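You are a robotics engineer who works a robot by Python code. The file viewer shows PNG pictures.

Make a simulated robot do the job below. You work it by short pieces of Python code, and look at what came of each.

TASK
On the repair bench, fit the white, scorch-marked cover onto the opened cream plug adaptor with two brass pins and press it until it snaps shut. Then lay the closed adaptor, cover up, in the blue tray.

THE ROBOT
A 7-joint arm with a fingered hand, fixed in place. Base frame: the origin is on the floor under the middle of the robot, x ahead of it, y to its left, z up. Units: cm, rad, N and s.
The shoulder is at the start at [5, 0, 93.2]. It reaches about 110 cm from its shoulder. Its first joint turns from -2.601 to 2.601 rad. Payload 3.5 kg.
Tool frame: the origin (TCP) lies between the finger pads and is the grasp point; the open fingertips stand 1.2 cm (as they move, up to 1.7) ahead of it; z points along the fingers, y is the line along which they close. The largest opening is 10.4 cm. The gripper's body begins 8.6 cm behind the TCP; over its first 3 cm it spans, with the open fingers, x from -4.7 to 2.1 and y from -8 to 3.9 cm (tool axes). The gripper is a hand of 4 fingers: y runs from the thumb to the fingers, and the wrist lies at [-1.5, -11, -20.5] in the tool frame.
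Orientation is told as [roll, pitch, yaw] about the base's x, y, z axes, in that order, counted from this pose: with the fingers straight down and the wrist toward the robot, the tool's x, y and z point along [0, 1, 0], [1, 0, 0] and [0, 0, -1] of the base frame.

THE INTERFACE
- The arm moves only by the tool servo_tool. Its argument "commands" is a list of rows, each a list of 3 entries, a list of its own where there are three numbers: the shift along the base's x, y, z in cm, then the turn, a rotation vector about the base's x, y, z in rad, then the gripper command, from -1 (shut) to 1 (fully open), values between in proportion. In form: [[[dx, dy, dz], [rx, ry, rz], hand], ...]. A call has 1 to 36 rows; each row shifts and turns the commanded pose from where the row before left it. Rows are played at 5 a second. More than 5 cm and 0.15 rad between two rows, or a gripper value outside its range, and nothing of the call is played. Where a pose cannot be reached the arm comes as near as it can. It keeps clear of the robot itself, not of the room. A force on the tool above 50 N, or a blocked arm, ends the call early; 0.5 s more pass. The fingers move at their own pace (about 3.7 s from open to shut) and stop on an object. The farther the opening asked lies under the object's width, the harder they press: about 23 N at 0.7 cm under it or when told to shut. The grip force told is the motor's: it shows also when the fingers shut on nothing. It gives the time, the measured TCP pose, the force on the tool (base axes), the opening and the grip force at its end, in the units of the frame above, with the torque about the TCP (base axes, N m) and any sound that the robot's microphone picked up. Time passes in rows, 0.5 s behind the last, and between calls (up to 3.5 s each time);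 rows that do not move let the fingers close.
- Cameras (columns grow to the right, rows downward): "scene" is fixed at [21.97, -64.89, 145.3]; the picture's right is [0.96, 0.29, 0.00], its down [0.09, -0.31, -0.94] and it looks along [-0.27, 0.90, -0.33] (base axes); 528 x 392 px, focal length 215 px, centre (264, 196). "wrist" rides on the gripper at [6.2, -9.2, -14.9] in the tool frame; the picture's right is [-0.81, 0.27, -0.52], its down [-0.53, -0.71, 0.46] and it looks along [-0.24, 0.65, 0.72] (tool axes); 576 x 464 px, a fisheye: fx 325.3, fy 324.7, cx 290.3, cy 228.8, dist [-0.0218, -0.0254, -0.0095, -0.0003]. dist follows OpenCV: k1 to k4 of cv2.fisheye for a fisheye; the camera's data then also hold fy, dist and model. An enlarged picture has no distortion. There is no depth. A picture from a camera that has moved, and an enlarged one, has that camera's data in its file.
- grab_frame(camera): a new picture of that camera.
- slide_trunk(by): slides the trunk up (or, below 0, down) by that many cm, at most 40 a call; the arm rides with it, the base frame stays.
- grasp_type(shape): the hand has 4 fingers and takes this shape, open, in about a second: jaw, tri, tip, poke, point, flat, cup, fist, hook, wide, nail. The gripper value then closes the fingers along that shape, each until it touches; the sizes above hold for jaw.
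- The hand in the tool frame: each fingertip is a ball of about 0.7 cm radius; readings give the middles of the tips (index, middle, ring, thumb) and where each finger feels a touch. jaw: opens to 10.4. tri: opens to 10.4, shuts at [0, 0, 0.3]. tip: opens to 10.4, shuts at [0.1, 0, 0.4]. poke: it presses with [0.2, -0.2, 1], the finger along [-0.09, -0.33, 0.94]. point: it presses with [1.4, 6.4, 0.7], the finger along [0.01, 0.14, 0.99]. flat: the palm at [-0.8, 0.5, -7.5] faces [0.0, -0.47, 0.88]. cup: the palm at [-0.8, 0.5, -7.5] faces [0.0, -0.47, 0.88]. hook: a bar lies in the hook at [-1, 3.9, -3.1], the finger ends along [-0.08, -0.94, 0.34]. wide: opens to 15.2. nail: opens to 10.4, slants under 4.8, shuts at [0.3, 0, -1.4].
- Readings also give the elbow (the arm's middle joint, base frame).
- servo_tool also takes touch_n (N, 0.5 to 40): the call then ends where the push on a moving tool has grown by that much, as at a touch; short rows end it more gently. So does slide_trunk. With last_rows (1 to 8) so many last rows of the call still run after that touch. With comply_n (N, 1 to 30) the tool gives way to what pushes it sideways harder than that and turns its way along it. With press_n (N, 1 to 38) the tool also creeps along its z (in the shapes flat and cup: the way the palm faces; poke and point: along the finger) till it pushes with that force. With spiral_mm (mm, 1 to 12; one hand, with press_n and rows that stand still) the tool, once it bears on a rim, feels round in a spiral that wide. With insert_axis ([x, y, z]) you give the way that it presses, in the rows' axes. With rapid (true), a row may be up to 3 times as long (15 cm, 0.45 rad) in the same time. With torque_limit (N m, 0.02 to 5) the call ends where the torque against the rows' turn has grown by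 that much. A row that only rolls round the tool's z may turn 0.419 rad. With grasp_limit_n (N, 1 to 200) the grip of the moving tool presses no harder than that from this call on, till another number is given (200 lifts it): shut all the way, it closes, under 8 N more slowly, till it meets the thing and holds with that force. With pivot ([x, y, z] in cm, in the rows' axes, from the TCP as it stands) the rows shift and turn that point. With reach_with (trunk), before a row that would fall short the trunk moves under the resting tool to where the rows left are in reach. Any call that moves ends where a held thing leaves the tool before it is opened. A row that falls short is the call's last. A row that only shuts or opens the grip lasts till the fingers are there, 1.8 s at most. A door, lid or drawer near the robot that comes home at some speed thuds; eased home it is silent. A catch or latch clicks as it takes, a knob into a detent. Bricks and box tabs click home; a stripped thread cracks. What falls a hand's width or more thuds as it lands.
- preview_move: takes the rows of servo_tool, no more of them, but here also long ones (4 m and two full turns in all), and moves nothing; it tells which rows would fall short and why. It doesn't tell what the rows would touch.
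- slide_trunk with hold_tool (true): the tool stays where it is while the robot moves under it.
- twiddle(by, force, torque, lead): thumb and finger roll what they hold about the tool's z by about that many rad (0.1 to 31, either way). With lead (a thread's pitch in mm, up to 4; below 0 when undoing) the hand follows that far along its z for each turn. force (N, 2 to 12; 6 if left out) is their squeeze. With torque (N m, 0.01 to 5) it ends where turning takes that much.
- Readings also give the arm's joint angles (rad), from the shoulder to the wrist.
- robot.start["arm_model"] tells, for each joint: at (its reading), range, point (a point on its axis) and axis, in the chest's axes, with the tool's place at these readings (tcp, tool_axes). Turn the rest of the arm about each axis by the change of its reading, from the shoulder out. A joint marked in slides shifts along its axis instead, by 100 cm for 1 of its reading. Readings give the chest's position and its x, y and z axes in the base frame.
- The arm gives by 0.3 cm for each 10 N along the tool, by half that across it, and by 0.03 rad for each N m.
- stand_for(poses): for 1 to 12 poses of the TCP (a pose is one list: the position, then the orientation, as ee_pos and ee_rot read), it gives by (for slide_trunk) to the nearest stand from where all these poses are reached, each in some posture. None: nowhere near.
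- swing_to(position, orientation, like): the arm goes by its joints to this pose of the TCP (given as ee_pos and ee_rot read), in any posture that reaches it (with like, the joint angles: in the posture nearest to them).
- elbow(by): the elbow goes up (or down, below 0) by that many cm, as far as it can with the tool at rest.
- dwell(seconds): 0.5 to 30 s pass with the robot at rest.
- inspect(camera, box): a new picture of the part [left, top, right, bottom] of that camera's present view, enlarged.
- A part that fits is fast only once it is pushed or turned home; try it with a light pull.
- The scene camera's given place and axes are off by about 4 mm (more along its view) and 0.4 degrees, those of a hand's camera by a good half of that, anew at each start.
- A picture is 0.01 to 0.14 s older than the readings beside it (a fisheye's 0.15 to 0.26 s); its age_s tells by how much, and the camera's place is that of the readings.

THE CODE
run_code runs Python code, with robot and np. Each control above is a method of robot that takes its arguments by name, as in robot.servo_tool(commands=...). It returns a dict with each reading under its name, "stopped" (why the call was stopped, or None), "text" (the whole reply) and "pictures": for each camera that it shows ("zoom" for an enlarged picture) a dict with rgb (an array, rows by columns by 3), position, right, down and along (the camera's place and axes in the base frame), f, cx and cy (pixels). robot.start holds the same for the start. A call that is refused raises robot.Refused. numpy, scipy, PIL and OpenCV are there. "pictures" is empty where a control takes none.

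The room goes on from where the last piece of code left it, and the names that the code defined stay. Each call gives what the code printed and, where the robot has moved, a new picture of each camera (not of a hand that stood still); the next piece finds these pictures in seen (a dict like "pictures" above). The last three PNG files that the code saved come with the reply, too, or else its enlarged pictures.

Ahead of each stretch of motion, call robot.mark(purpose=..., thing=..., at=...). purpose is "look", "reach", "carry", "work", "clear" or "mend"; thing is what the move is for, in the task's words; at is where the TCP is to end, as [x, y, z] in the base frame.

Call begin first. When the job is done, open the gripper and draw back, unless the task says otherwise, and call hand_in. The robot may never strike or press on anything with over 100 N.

Request:
begin()

```text
The code runs in /workdir/runs/start0.
t: 0.0
ee_pos: [38.98, 41.26, 105.61]
ee_rot: [-0.001, 0.0, -0.002]
ft_force: [0.2, 0.9, 0.3]
wrist_torque: [-0.01, -0.01, -0.02]
grip_width: 10.39
finger_force: 0.1
shape: jaw
fingertips: [[0.59, 5.79, 0.32], [-1.08, 5.87, 0.44], [-2.73, 5.87, 0.04], [0.02, -5.88, 0.26]]
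joint angles: [-1.045, 2.196, 0.089, 0.075, -0.564, -1.796, 0.803]
elbow: [23.9, 32.37, 120.31]
trunk travel left (down, up): [-41.7, 29.3]
chest position: [0.01, 0.12, 93.23]
chest axes: [[1.0, -0.0002, 0.0007], [0.0002, 1.0, -0.001], [-0.0007, 0.001, 1.0]]
at 0 s; pictures: scene, wrist
```

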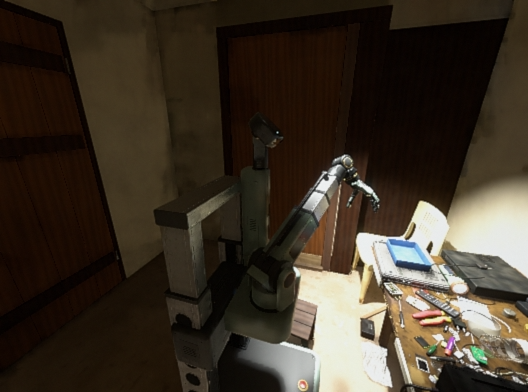

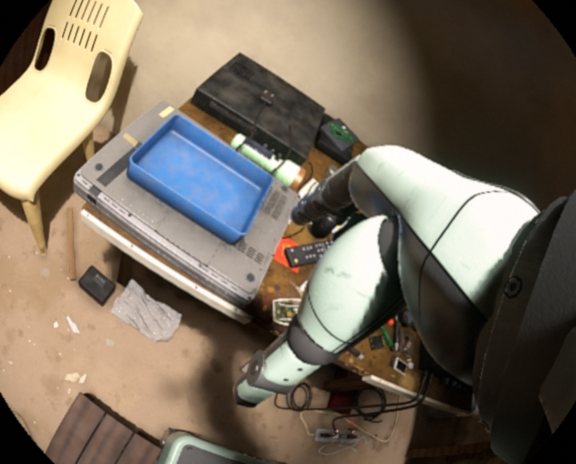

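```python
import json
print(robot.start.keys())
for k,v in robot.start['pictures'].items():
    print(k,{a:(b if a!='rgb' else b.shape) for a,b in v.items()})
print(robot.start['arm_model'])
r=robot.inspect(camera='scene',box=[360,230,528,392])
z=r['pictures']['zoom']; print({a:(b if a!='rgb' else b.shape) for a,b in z.items()})
print(r['text'])
r2=robot.inspect(camera='scene',box=[420,310,528,392])
```

```text
dict_keys(['stopped', 'text', 't', 'ee_pos', 'ee_rot', 'ft_force', 'wrist_torque', 'grip_width', 'finger_force', 'shape', 'fingertips', 'joint angles', 'elbow', 'trunk travel left (down, up)', 'chest position', 'chest axes', 'pictures', 'arm_model'])
scene {'position': array([ 21.97, -64.89, 145.3 ]), 'right': array([0.9575, 0.2883, 0.    ]), 'down': array([ 0.0948, -0.3148, -0.9444]), 'along': array([-0.2723,  0.9043, -0.3287]), 'f': 214.8, 'cx': 264.0, 'cy': 196.0, 'age_s': 0.045, 'rgb': (392, 528, 3)}
wrist {'position': array([ 29.67,  47.25, 120.65]), 'right': array([ 0.2754, -0.8097,  0.5182]), 'down': array([-0.7124, -0.5338, -0.4555]), 'along': array([ 0.6455, -0.2438, -0.7238]), 'f': 325.3, 'cx': 290.3, 'cy': 228.8, 'fy': 324.7, 'dist': array([-0.0218, -0.0254, -0.0095, -0.0003]), 'model': 'fisheye', 'age_s': 0.161, 'rgb': (464, 576, 3)}
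{'at': [-1.04528, 2.19615, 0.08971, 0.07435, -0.56339, -1.79542, 0.80303], 'range': [[-2.56563, 2.56563], [0.66323, 2.40855], [0.0, 0.24435], [0.0, 0.24435], [-2.86234, 2.86234], [-2.00713, 2.00713], [-3.00197, 3.00197]], 'point': [[5.06, -0.08, -12.94], [5.07, -0.09, 0.06], [20.12, 25.81, 21.72], [23.97, 32.43, 27.25], [23.97, 32.43, 27.25], [28.04, 39.44, 33.11], [31.95, 39.44, 27.91]], 'axis': [[-0.0007, 0.001, -1.0], [0.8651, -0.5017, -0.0011], [0.4072, 0.7008, 0.5858], [0.4072, 0.7008, 0.5858], [0.4072, 0.7008, 0.5858], [0.5748, -0.695, 0.4319], [0.6013, 0.0007, -0.7991]], 'slides': [False, False, True, True, False, False, False], 'tcp': [39.07, 40.96, 12.58], 'tool_axes': [[0.0001, 1.0, 0.001], [1.0, -0.0001, -0.0007], [-0.0007, 0.001, -1.0]]}
{'position': array([ 21.97, -64.89, 145.3 ]), 'right': array([0.9575, 0.2883, 0.    ]), 'down': array([ 0.0948, -0.3148, -0.9444]), 'along': array([-0.2723,  0.9043, -0.3287]), 'f': 519.7, 'cx': -110.8, 'cy': -82.3, 'age_s': 0.045, 'rgb': (392, 528, 3)}
2.42 times; it has an f, cx and cy of its own
at 0 s; pictures: 002_zoom.png, 003_zoom.png
```

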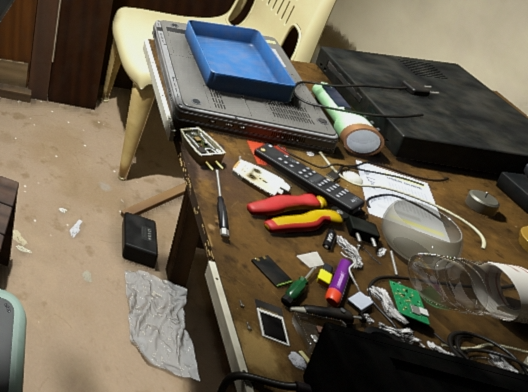

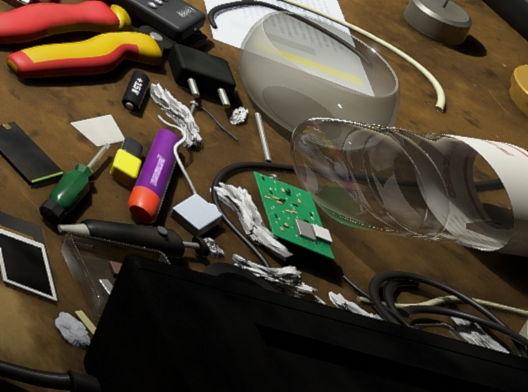

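```python
from PIL import Image
import cv2
def save(p,name,s=2):
    Image.fromarray(p['rgb']).resize((p['rgb'].shape[1]*s,p['rgb'].shape[0]*s),Image.BICUBIC).save(name)
def zoom(cam,box,name,s=2):
    r=robot.inspect(camera=cam,box=box); z=r['pictures']['zoom']; save(z,name,s); print(name,r['text'],{a:b for a,b in z.items() if a!='rgb'}); return z
sA=zoom('scene',[376,276,412,303],'sA.png')
sC=zoom('scene',[400,289,436,316],'sC.png')
wA=zoom('wrist',[255,280,325,340],'wA.png')
```

```text
sA.png 14.52 times; it has an f, cx and cy of its own {'position': array([ 21.97, -64.89, 145.3 ]), 'right': array([0.9575, 0.2883, 0.    ]), 'down': array([ 0.0948, -0.3148, -0.9444]), 'along': array([-0.2723,  0.9043, -0.3287]), 'f': 3118.0, 'cx': -1623.4, 'cy': -1161.5, 'age_s': 0.045}
sC.png 14.52 times; it has an f, cx and cy of its own {'position': array([ 21.97, -64.89, 145.3 ]), 'right': array([0.9575, 0.2883, 0.    ]), 'down': array([ 0.0948, -0.3148, -0.9444]), 'along': array([-0.2723,  0.9043, -0.3287]), 'f': 3118.0, 'cx': -1971.9, 'cy': -1350.2, 'age_s': 0.045}
wA.png 6.61 times; it has an f, cx and cy of its own {'position': array([ 29.67,  47.25, 120.65]), 'right': array([ 0.2754, -0.8097,  0.5182]), 'down': array([-0.7124, -0.5338, -0.4555]), 'along': array([ 0.6455, -0.2438, -0.7238]), 'f': 2148.7, 'cx': 290.2, 'cy': -269.0, 'age_s': 0.161}
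at 0 s; pictures: sA.png, sC.png, wA.png
```

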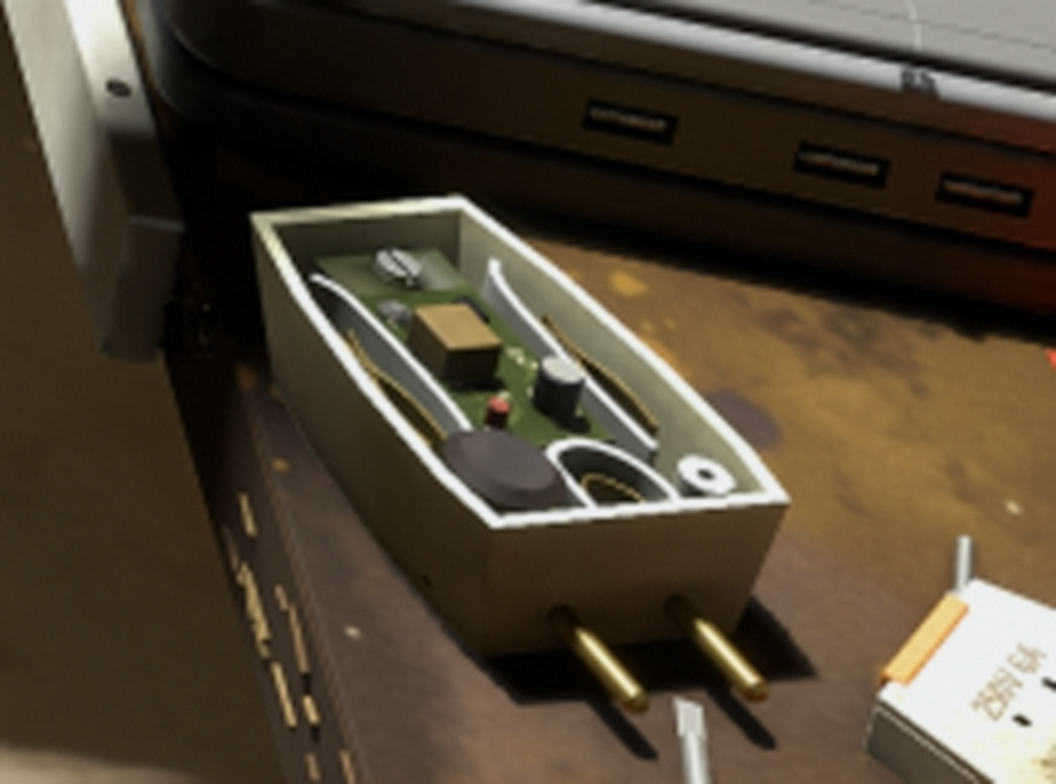

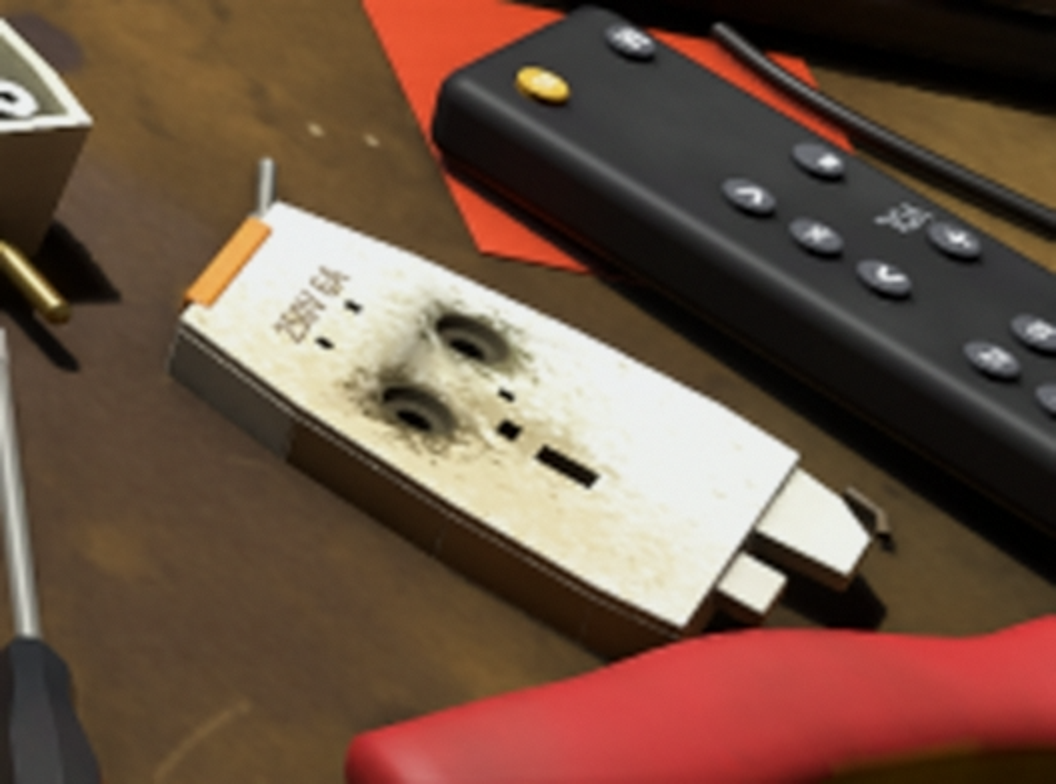

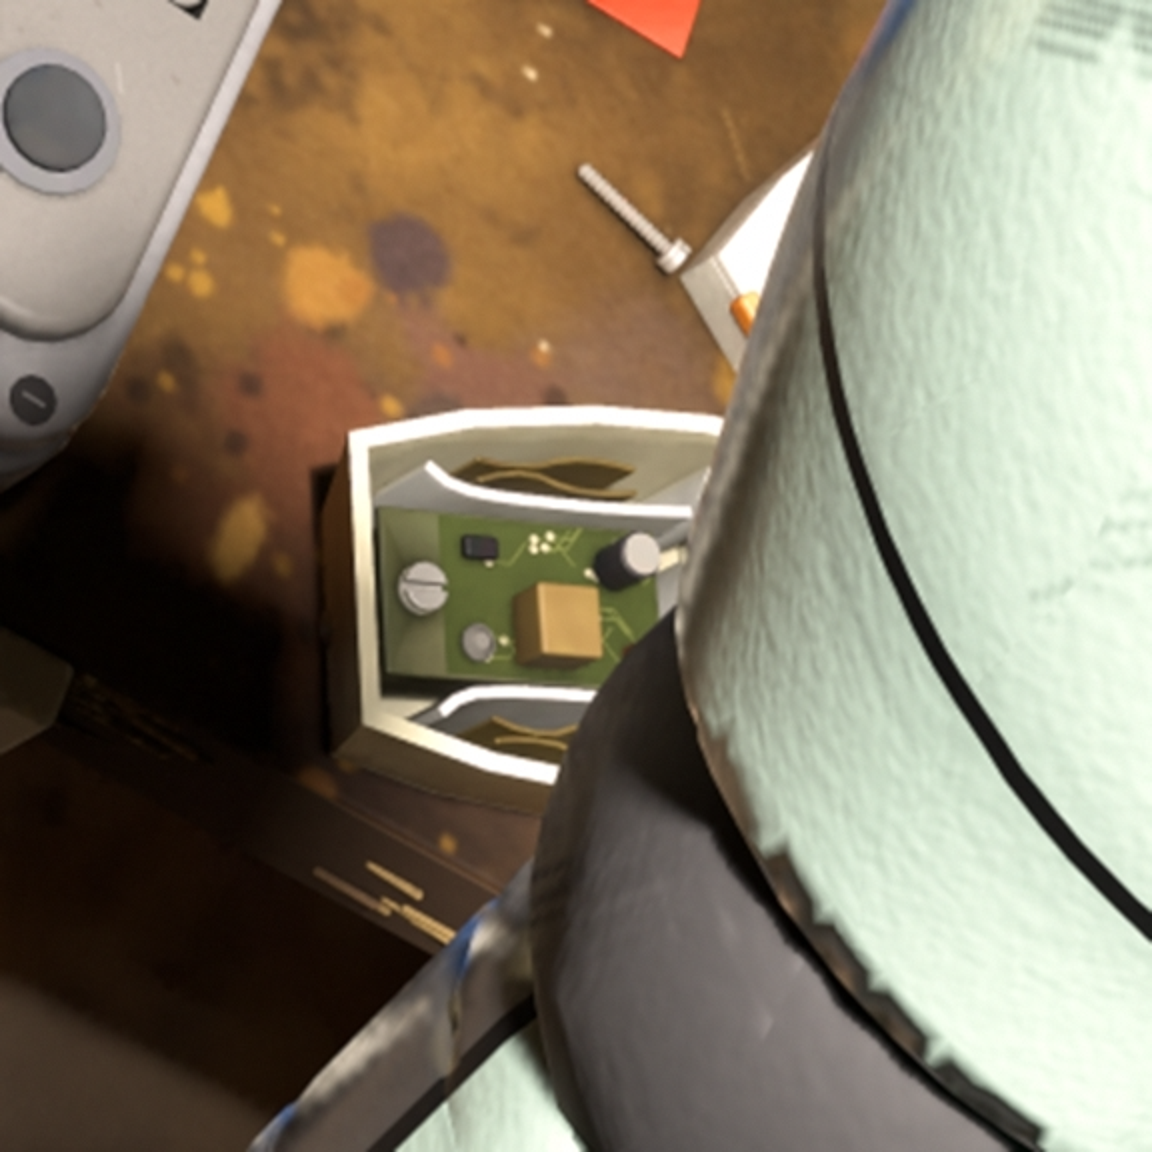

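```python
np.set_printoptions(precision=3,suppress=True)
def ray(p,u,v,s=1):
    # u,v in picture enlarged s times (continuous coords)
    u=u/s; v=v/s
    if p.get('model')=='fisheye':
        K=np.array([[p['f'],0,p['cx']],[0,p['fy'],p['cy']],[0,0,1.]])
        x,y=cv2.fisheye.undistortPoints(np.array([[[u,v]]],float),K,np.array(p['dist']))[0,0]
    else:
        x=(u-p['cx'])/p['f']; y=(v-p['cy'])/p['f']
    d=x*np.array(p['right'])+y*np.array(p['down'])+np.array(p['along'])
    return np.array(p['position'],float),d/np.linalg.norm(d)
def tri(*rs):
    A=np.zeros((3,3));b=np.zeros(3)
    for o,d in rs:
        M=np.eye(3)-np.outer(d,d);A+=M;b+=M@o
    X=np.linalg.solve(A,b)
    return X,[round(float(np.linalg.norm(np.cross(X-o,d))),3) for o,d in rs]
def onz(r,z):
    o,d=r; return o+d*(z-o[2])/d[2]
def proj(p,X,s=1):
    X=np.atleast_2d(X)-np.array(p['position'])
    c=np.stack([X@p['right'],X@p['down'],X@p['along']],1)
    if p.get('model')=='fisheye':
        K=np.array([[p['f'],0,p['cx']],[0,p['fy'],p['cy']],[0,0,1.]])
        return cv2.fisheye.distortPoints((c[:,:2]/c[:,2:]).reshape(-1,1,2),K,np.array(p['dist']))[:,0]*s
    return np.stack([c[:,0]/c[:,2]*p['f']+p['cx'],c[:,1]/c[:,2]*p['f']+p['cy']],1)*s
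for n,a,b in [('far-left corner',(sA,252,214),(wA,361,724)),('far-right corner',(sA,462,196),(wA,349,432)),('cap top',(sA,562,370),(wA,640,553)),('screw',(sA,398,264),(wA,424,587)),('purple spot',(sA,740,420),(wA,408,254)),('yellow spot',(sA,627,283),(wA,215,205)),('speck',(sC,315,129),(wA,530,73)),('speck2',(sC,371,139),(wA,545,31)),('paper corner',(sC,481,253),(wA,682,57)),('screw tip',(sC,266,160),(wA,584,170))]:
    print(n,tri(ray(*a,2),ray(*b,2)))
sT=zoom('scene',[376,230,446,282],'sT.png')
wT=zoom('wrist',[115,100,290,255],'wT.png')
sM=zoom('scene',[376,272,456,332],'sM.png')
```

```text
far-left corner (array([51.995, 28.398, 74.319]), [0.177, 0.177])
far-right corner (array([55.332, 29.836, 74.304]), [0.156, 0.156])
cap top (array([55.729, 25.632, 74.635]), [0.138, 0.138])
screw (array([54.081, 28.11 , 74.114]), [0.15, 0.15])
purple spot (array([59.536, 28.947, 71.736]), [0.138, 0.138])
yellow spot (array([58.641, 31.799, 71.749]), [0.133, 0.133])
speck (array([63.101, 28.139, 71.735]), [0.108, 0.108])
speck2 (array([63.857, 28.138, 71.744]), [0.112, 0.112])
paper corner (array([64.694, 25.981, 71.777]), [0.089, 0.089])
screw tip (array([62.05 , 26.946, 71.931]), [0.116, 0.116])
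sT.png 7.54 times; it has an f, cx and cy of its own {'position': array([ 21.97, -64.89, 145.3 ]), 'right': array([0.958, 0.288, 0.   ]), 'down': array([ 0.095, -0.315, -0.944]), 'along': array([-0.272,  0.904, -0.329]), 'f': 1619.0, 'cx': -844.2, 'cy': -256.3, 'age_s': 0.045}
wT.png 2.72 times; it has an f, cx and cy of its own {'position': array([ 29.67,  47.25, 120.65]), 'right': array([ 0.275, -0.81 ,  0.518]), 'down': array([-0.712, -0.534, -0.456]), 'along': array([ 0.645, -0.244, -0.724]), 'f': 884.9, 'cx': 576.6, 'cy': 459.9, 'age_s': 0.161}
sM.png 6.53 times; it has an f, cx and cy of its own {'position': array([ 21.97, -64.89, 145.3 ]), 'right': array([0.958, 0.288, 0.   ]), 'down': array([ 0.095, -0.315, -0.944]), 'along': array([-0.272,  0.904, -0.329]), 'f': 1403.1, 'cx': -729.1, 'cy': -496.5, 'age_s': 0.045}
at 0 s; pictures: sT.png, wT.png, sM.png
```

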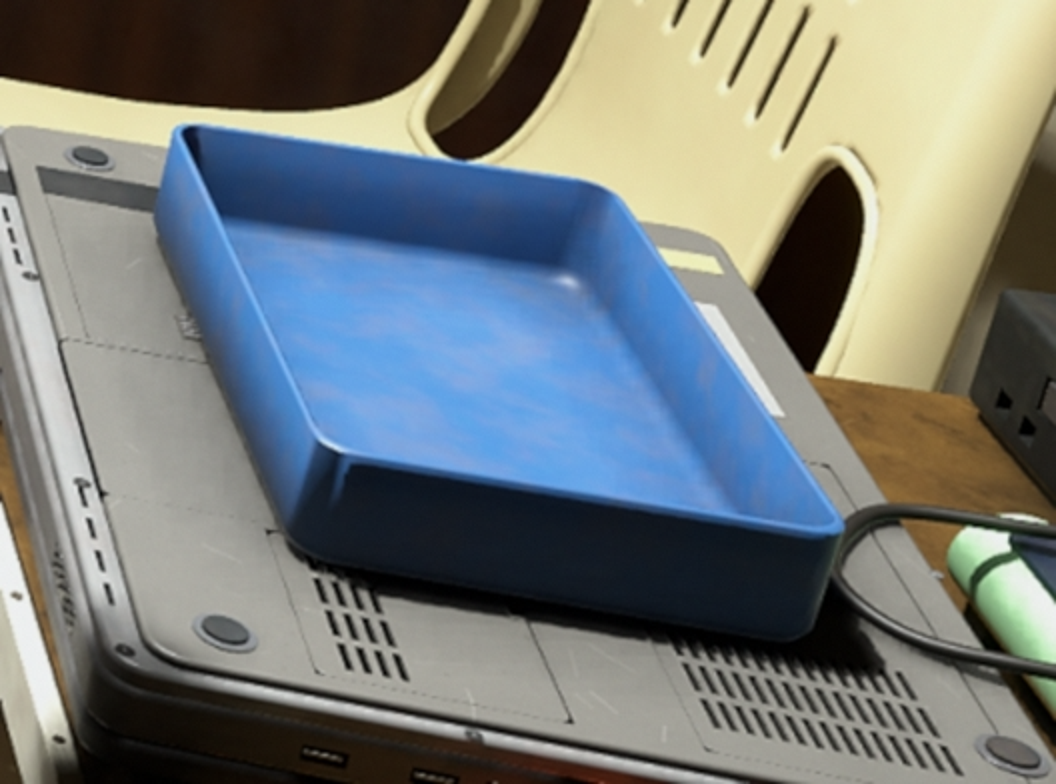

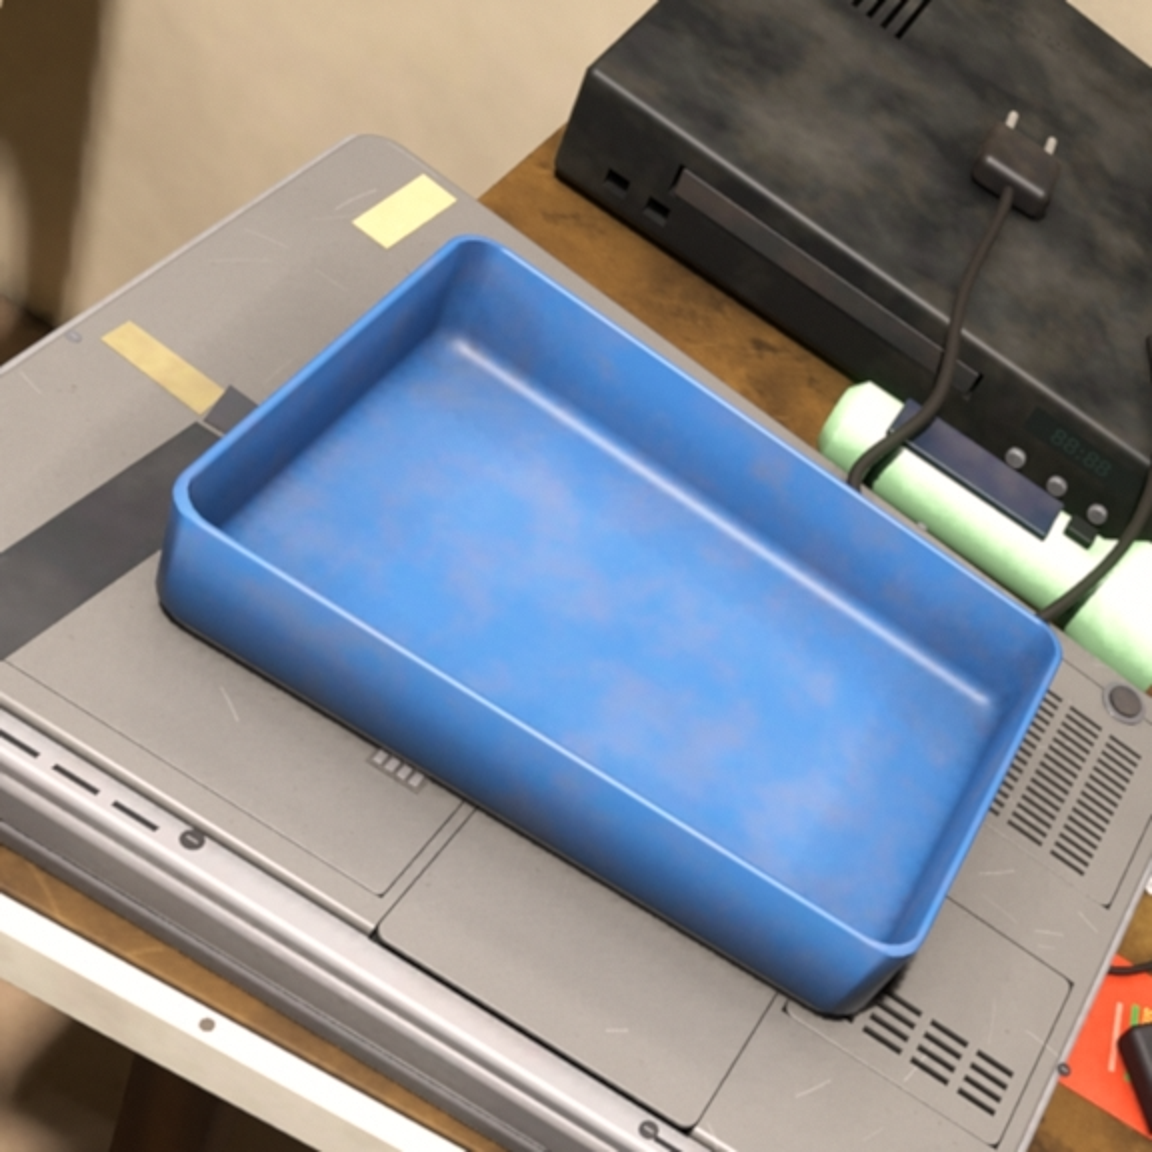

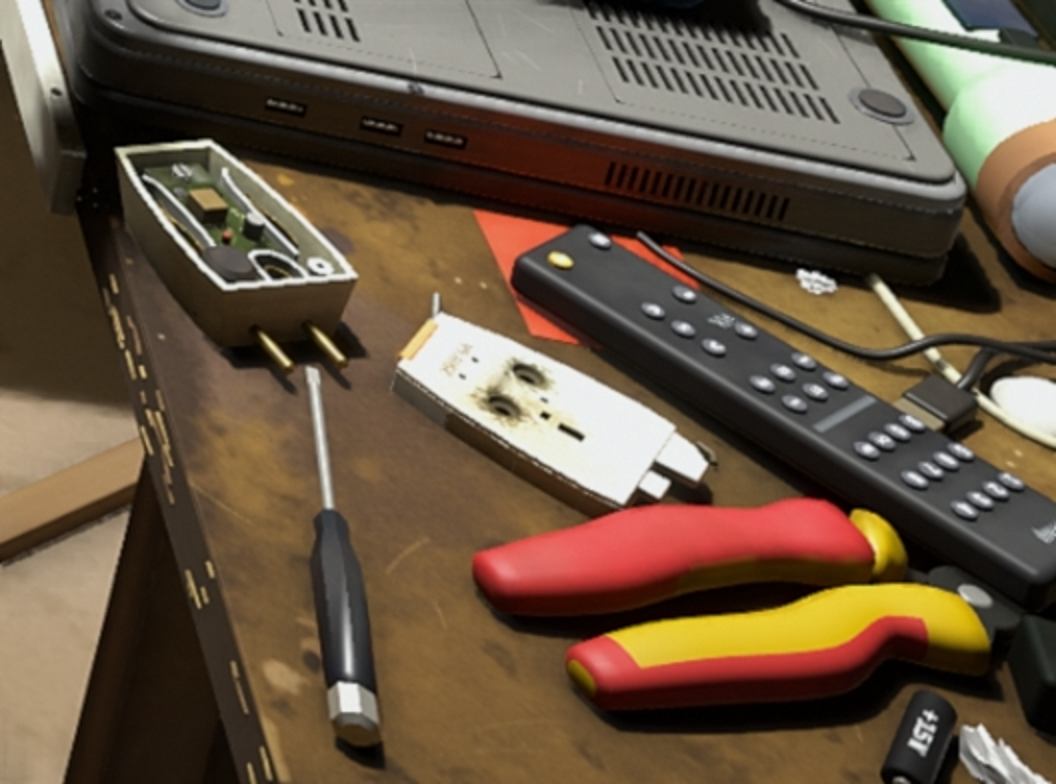

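```python
ZB=71.74
print('adaptor')
Ac=[onz(ray(sA,u,v,2),74.31) for u,v in [(252,214),(462,196),(789,499),(492,526)]]
for a in Ac: print(a)
print(np.linalg.norm(Ac[0]-Ac[1]),np.linalg.norm(Ac[2]-Ac[3]),np.linalg.norm(Ac[1]-Ac[2]),np.linalg.norm(Ac[0]-Ac[3]),np.mean(Ac,0))
d=(Ac[2]+Ac[3]-Ac[0]-Ac[1]);print('dir',np.degrees(np.arctan2(d[1],d[0])))
print('bottom',onz(ray(sA,478,655,2),ZB),onz(ray(sA,735,630,2),ZB))
for zc in (72.7,72.9):
    Cc=[onz(ray(sC,u,v,2),zc) for u,v in [(181,317),(277,201),(799,455),(683,628)]]
    print('cover',zc)
    for a in Cc: print(a)
    print(np.linalg.norm(Cc[0]-Cc[1]),np.linalg.norm(Cc[2]-Cc[3]),np.linalg.norm(Cc[1]-Cc[2]),np.linalg.norm(Cc[0]-Cc[3]),np.mean(Cc,0))
    d=(Cc[2]+Cc[3]-Cc[0]-Cc[1]);print('dir',np.degrees(np.arctan2(d[1],d[0])))
print('cover bottom',onz(ray(sC,168,371,2),ZB))
print('remote bottom',onz(ray(sC,436,150,2),ZB),onz(ray(sC,1050,555,2),ZB))
print('pliers',onz(ray(sM,480,555,2),ZB+1.2),onz(ray(sM,650,505,2),ZB+1.2),onz(ray(sM,820,500,2),ZB+1.2))
print('screwdriver',onz(ray(sM,312,368,2),ZB+.6),onz(ray(sM,330,515,2),ZB+.6),onz(ray(sM,358,735,2),ZB+.6))
print('tray')
for a,b in [((181,127),(178,492)),((600,183),(470,238)),((838,530),(1058,645)),((328,450),(897,952))]:
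    print(tri(ray(sT,*a,2),ray(wT,*b,2)))
print('laptop', tri(ray(sT,570,721,2),ray(wT,1071,986,2)), tri(ray(sT,100,493,2),ray(wT,696,1132,2)),tri(ray(sT,62,342,2),ray(wT,376,934,2)))
# ortho map from scene
def ortho(p,z,x0,x1,y0,y1,res=40):
    xs=np.arange(x1,x0,-1/res); ys=np.arange(y1,y0,-1/res)
    X,Y=np.meshgrid(xs,ys,indexing='ij')
    P=np.stack([X.ravel(),Y.ravel(),np.full(X.size,z)],1)
    uv=proj(p,P)-0.5
    im=cv2.remap(p['rgb'],uv[:,0].reshape(X.shape).astype(np.float32),uv[:,1].reshape(X.shape).astype(np.float32),cv2.INTER_CUBIC)
    return im
Image.fromarray(ortho(sM,72.8,48,74,10,36)).save('o.png')
```

```text
adaptor
[52.191 28.512 74.31 ]
[55.502 29.932 74.31 ]
[58.614 24.16  74.31 ]
[54.196 22.272 74.31 ]
3.6032924563958204 4.804284871126691 6.556970069314576 6.554851023678123 [55.126 26.219 74.31 ]
dir -66.92438240614204
bottom [54.509 22.489 71.74 ] [58.372 24.161 71.74 ]
cover 72.7
[59.571 22.219 72.7  ]
[61.657 25.184 72.7  ]
[67.326 21.906 72.7  ]
[64.576 17.947 72.7  ]
3.62580761376923 4.8211392831847695 6.548536795967203 6.5805169647039925 [63.283 21.814 72.7  ]
dir -35.27051216942094
cover 72.9
[59.467 21.979 72.9  ]
[61.548 24.936 72.9  ]
[67.202 21.667 72.9  ]
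[64.459 17.718 72.9  ]
3.615819163042575 4.80785790774901 6.530496749697316 6.562388818795732 [63.169 21.575 72.9  ]
dir -35.270512169421
cover bottom [59.567 22.153 71.74 ]
remote bottom [64.877 28.262 71.74 ] [70.665 22.02  71.74 ]
pliers [59.555 14.292 72.94 ] [65.207 17.897 72.94 ] [70.33  19.634 72.94 ]
screwdriver [56.996 21.68  72.34 ] [55.893 15.281 72.34 ] [54.495  7.012 72.34 ]
tray
(array([59.594, 62.118, 80.367]), [0.074, 0.074])
(array([73.731, 62.096, 80.308]), [0.137, 0.137])
(array([73.616, 40.318, 80.439]), [0.117, 0.117])
(array([59.35 , 40.451, 80.404]), [0.102, 0.102])
laptop (array([65.19 , 34.053, 76.07 ]), [0.156, 0.156]) (array([53.657, 42.435, 76.124]), [0.109, 0.109]) (array([54.223, 52.309, 75.873]), [0.2, 0.2])
at 0 s; pictures: o.png
```

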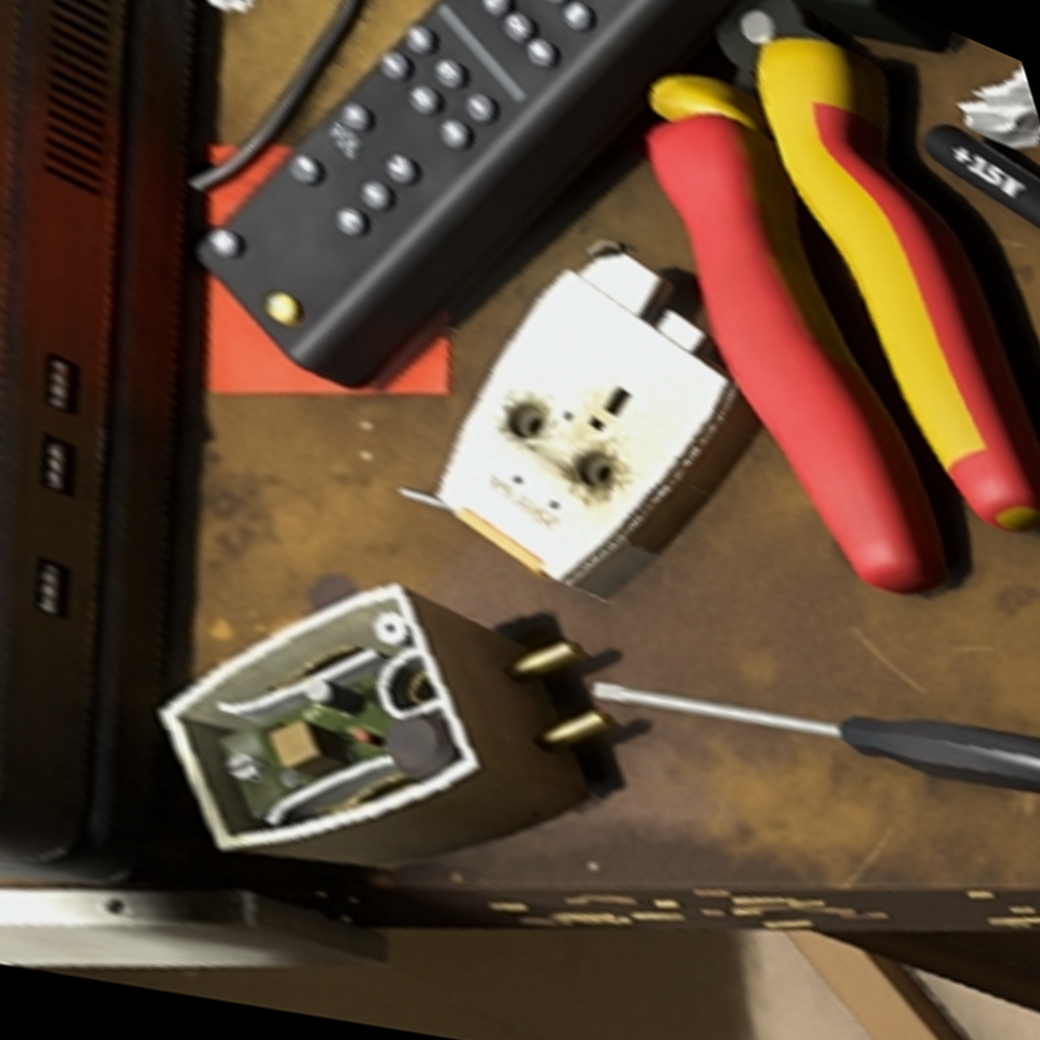

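```python
from scipy.spatial.transform import Rotation as Rot
yc=np.radians(54.7); ya=np.radians(23.1)
print(robot.stand_for(poses=[[63.7,21.5,72.8,0,0,yc],[63.7,21.5,80,0,0,yc],[55.3,25.8,75.4,0,0,ya],[55.3,25.8,73,0,0,ya],[55.3,25.8,86,0,0,ya],[66.5,50,86,0,0,ya],[66.5,50,77.5,0,0,ya]])['text'])
p0=np.array(robot.start['ee_pos'])
print(robot.preview_move(commands=[[list(np.array([63.7,21.5,80])-p0),[0,0,yc],0.3],[[0,0,-7.2],[0,0,0],0.3],[[0,0,5],[0,0,0],0.3],[[-8.4,4.3,0],[0,0,ya-yc],0.3],[[0,0,-5],[0,0,0],0.3],[[0,0,13],[0,0,0],0.3],[[11,24,0],[0,0,0],0.3],[[0,0,-8],[0,0,0],0.3]])['text'])
wE=zoom('wrist',[190,240,330,370],'wE.png')
sH=zoom('scene',[330,150,400,220],'sH.png')
```

```text
by: 0.0
every row is in reach
fingertips at the last pose, as now bent (base frame): [[71.4, 52.4, 77.6], [72.2, 50.9, 77.5], [72.8, 49.3, 77.9], [60.9, 47.3, 77.7]]
wE.png 3.71 times; it has an f, cx and cy of its own {'position': array([ 29.67,  47.25, 120.65]), 'right': array([ 0.275, -0.81 ,  0.518]), 'down': array([-0.712, -0.534, -0.456]), 'along': array([ 0.645, -0.244, -0.724]), 'f': 1208.3, 'cx': 416.6, 'cy': -26.9, 'age_s': 0.161}
sH.png 5.60 times; it has an f, cx and cy of its own {'position': array([ 21.97, -64.89, 145.3 ]), 'right': array([0.958, 0.288, 0.   ]), 'down': array([ 0.095, -0.315, -0.944]), 'along': array([-0.272,  0.904, -0.329]), 'f': 1202.7, 'cx': -301.6, 'cy': 257.6, 'age_s': 0.045}
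at 0 s; pictures: scene, wrist, wE.png, sH.png
```

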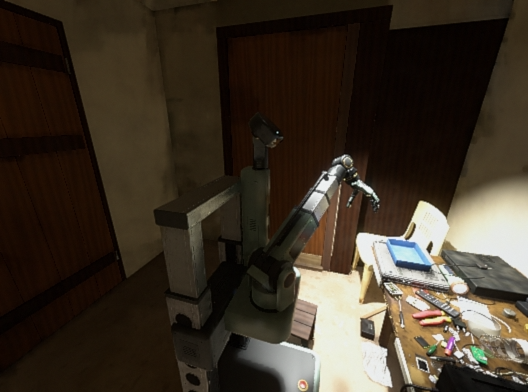

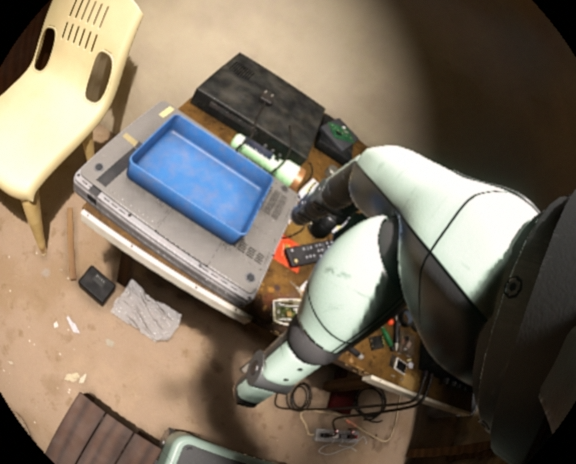

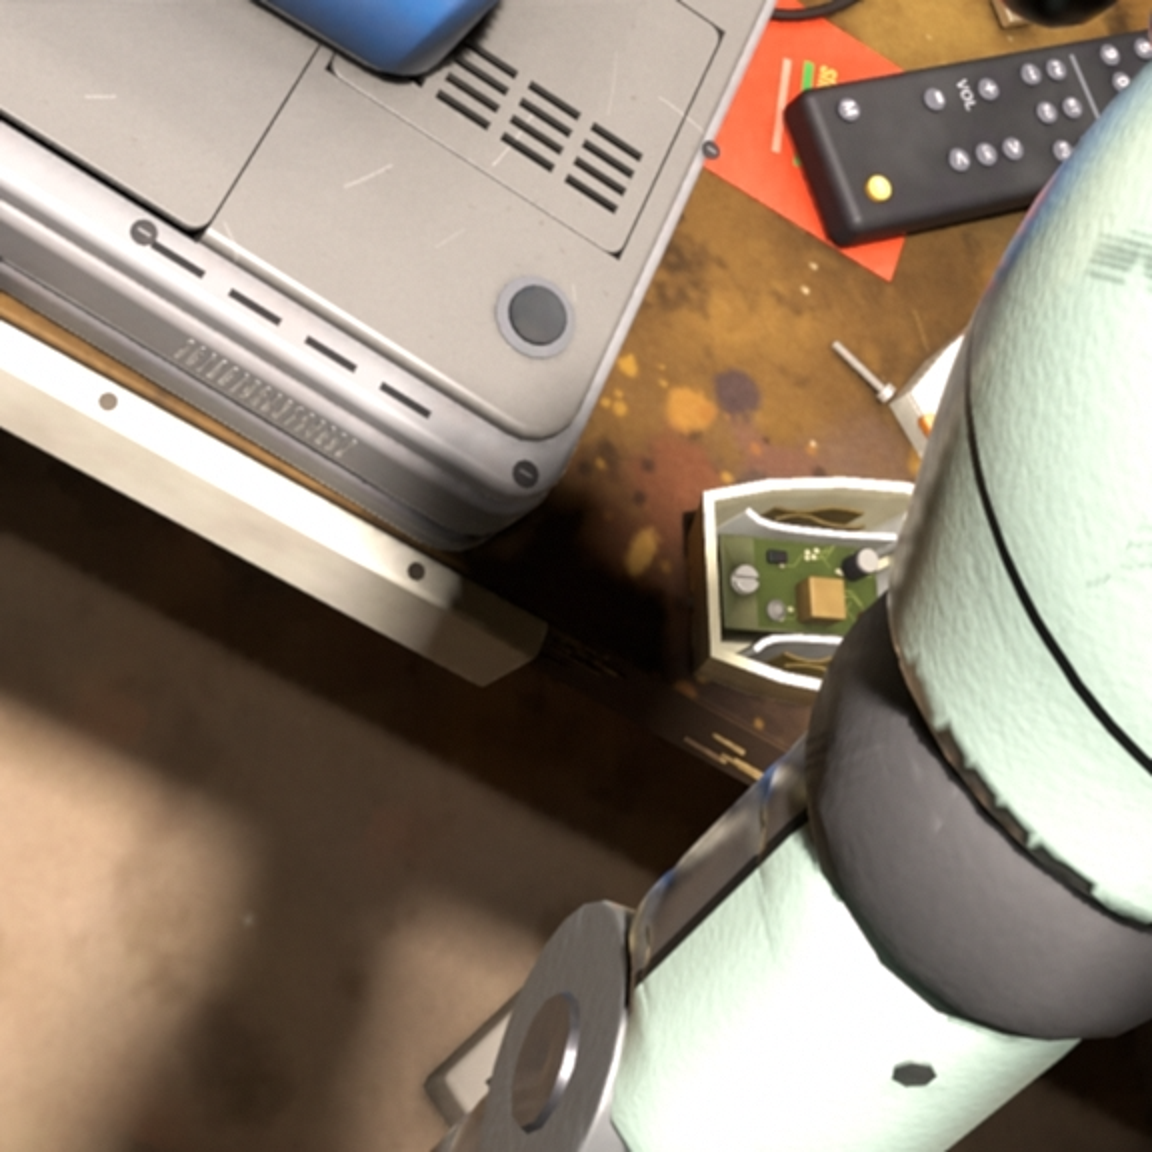

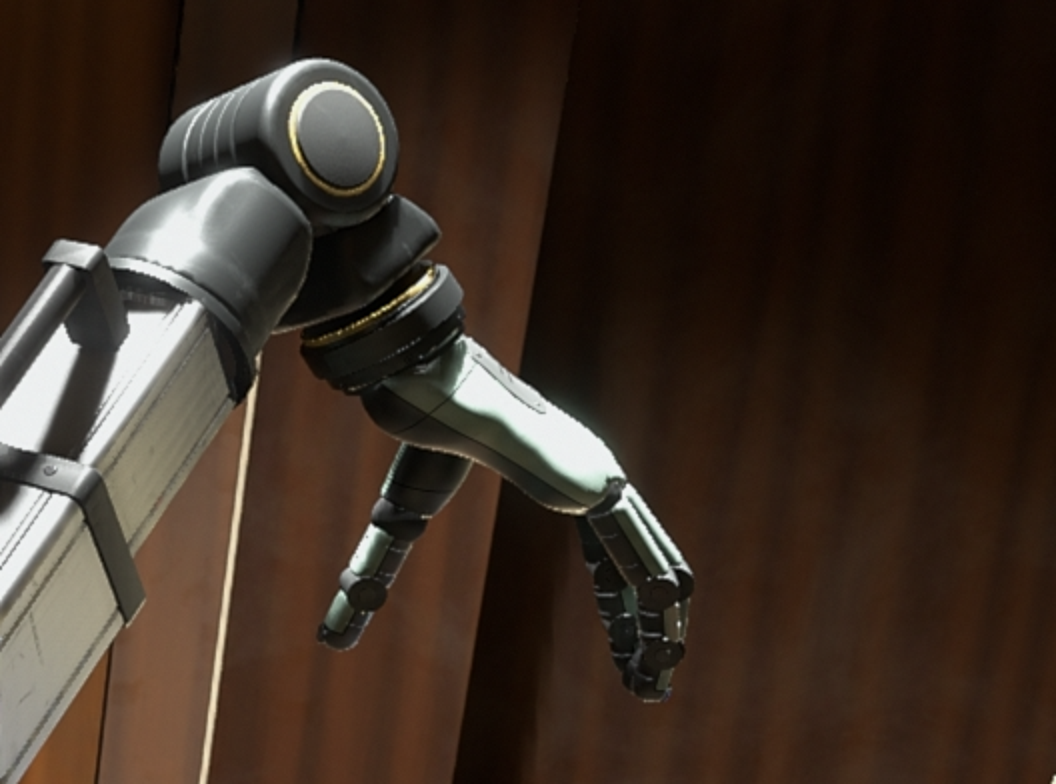

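```python
R0=np.array([[0,1,0],[1,0,0],[0,0,-1.]]).T
def Rtool(rpy): return Rot.from_euler('xyz',rpy).as_matrix()@R0
def g(w): return float(np.clip(w/10.4*2-1,-1,1))
last=robot.start
def servo(rows,**kw):
    global last
    last=robot.servo_tool(commands=rows,**kw); print(last['text']); return last
def ease(t): return t*t*(3-2*t)
def bez(P,t):
    P=[np.array(p,float) for p in P]
    while len(P)>1: P=[a*(1-t)+b*t for a,b in zip(P[:-1],P[1:])]
    return P[0]
def path(ctrl,rpy,n,g0,g1=None,rot_span=(0,1)):
    if g1 is None: g1=g0
    P=[np.array(last['ee_pos'],float)]+list(ctrl)
    rv=(Rot.from_euler('xyz',rpy)*Rot.from_euler('xyz',last['ee_rot']).inv()).as_rotvec()
    rows=[];pp=P[0];pr=0
    for i in range(1,n+1):
        s=ease(i/n); p=bez(P,s)
        sr=ease(float(np.clip((i/n-rot_span[0])/(rot_span[1]-rot_span[0]),0,1)))
        rows.append([[float(x) for x in p-pp],[float(x) for x in rv*(sr-pr)],float(g0+(g1-g0)*s)]); pp=p;pr=sr
    return rows
robot.mark(purpose='reach',thing='white, scorch-marked cover',at=[63.6,21.6,72.85])
last=robot.grasp_type(shape='tri'); print(last['text'])
rows=path([[62,23,96],[63.6,21.6,79.5]],[0,0,yc],18,1,g(7.0))
servo(rows)
```

```text
t: 0.9
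ee_pos: [38.91, 41.2, 105.52]
ee_rot: [-0.001, -0.002, -0.002]
ft_force: [-0.3, 0.3, 0.3]
wrist_torque: [0.0, 0.02, -0.01]
grip_width: 10.18
finger_force: 0.1
shape: tri
fingertips: [[0.83, 5.83, 0.35], [-0.96, 5.92, 0.39], [-2.5, -0.65, -5.02], [0.02, -5.88, 0.26]]
joint angles: [-1.047, 2.197, 0.089, 0.075, -0.565, -1.796, 0.803]
elbow: [23.76, 32.55, 120.53]
trunk travel left (down, up): [-41.7, 29.3]
chest position: [0.01, 0.12, 93.23]
chest axes: [[1.0, 0.0, 0.0007], [0.0, 1.0, -0.001], [-0.0007, 0.001, 1.0]]
t: 5.2
ee_pos: [63.8, 21.54, 79.66]
ee_rot: [-0.003, 0.005, 0.954]
ft_force: [-0.4, -0.2, 0.9]
wrist_torque: [0.01, -0.03, -0.01]
grip_width: 7.07
finger_force: 0.0
shape: tri
fingertips: [[0.86, 4.14, 0.44], [-0.79, 4.24, 0.33], [-2.5, -0.67, -5.45], [0.06, -4.29, 0.38]]
joint angles: [-0.215, 1.7, 0.084, 0.07, 0.442, -1.229, -0.789]
elbow: [48.93, 9.37, 98.87]
joints allow a turn about the tool's z of: [2.618, -1.396]
trunk travel left (down, up): [-41.7, 29.3]
chest position: [0.05, 0.09, 93.23]
chest axes: [[1.0, 0.0, 0.0004], [0.0, 1.0, -0.0006], [-0.0004, 0.0006, 1.0]]
at 5 s; pictures: scene, wrist
```

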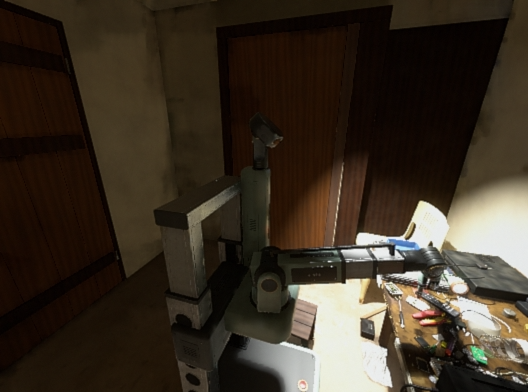

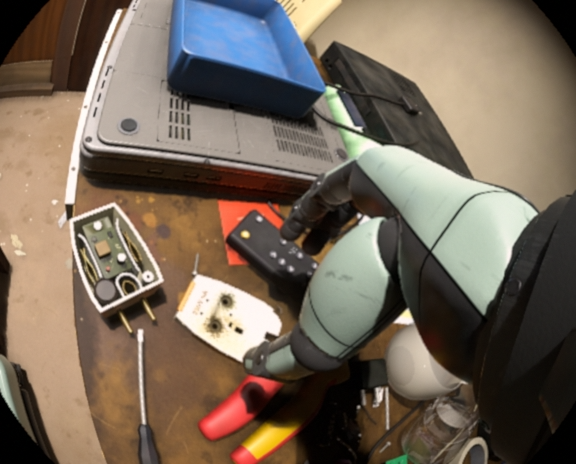

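```python
hov=last
w2A=zoom('wrist',[55,195,185,340],'w2A.png')
w2C=zoom('wrist',[165,255,305,385],'w2C.png')
s2=zoom('scene',[385,262,455,322],'s2.png')
```

```text
w2A.png 2.77 times; it has an f, cx and cy of its own {'position': array([53.44, 17.81, 94.67]), 'right': array([ 0.821, -0.241,  0.517]), 'down': array([ 0.022, -0.892, -0.451]), 'along': array([ 0.571,  0.382, -0.727]), 'f': 899.7, 'cx': 879.7, 'cy': 138.9, 'age_s': 0.185}
w2C.png 3.54 times; it has an f, cx and cy of its own {'position': array([53.44, 17.81, 94.67]), 'right': array([ 0.821, -0.241,  0.517]), 'down': array([ 0.022, -0.892, -0.451]), 'along': array([ 0.571,  0.382, -0.727]), 'f': 1152.1, 'cx': 518.7, 'cy': -82.8, 'age_s': 0.185}
s2.png 6.53 times; it has an f, cx and cy of its own {'position': array([ 21.97, -64.89, 145.3 ]), 'right': array([0.958, 0.288, 0.   ]), 'down': array([ 0.095, -0.315, -0.944]), 'along': array([-0.272,  0.904, -0.329]), 'f': 1403.1, 'cx': -755.2, 'cy': -431.2, 'age_s': 0.036}
at 5 s; pictures: w2A.png, w2C.png, s2.png
```

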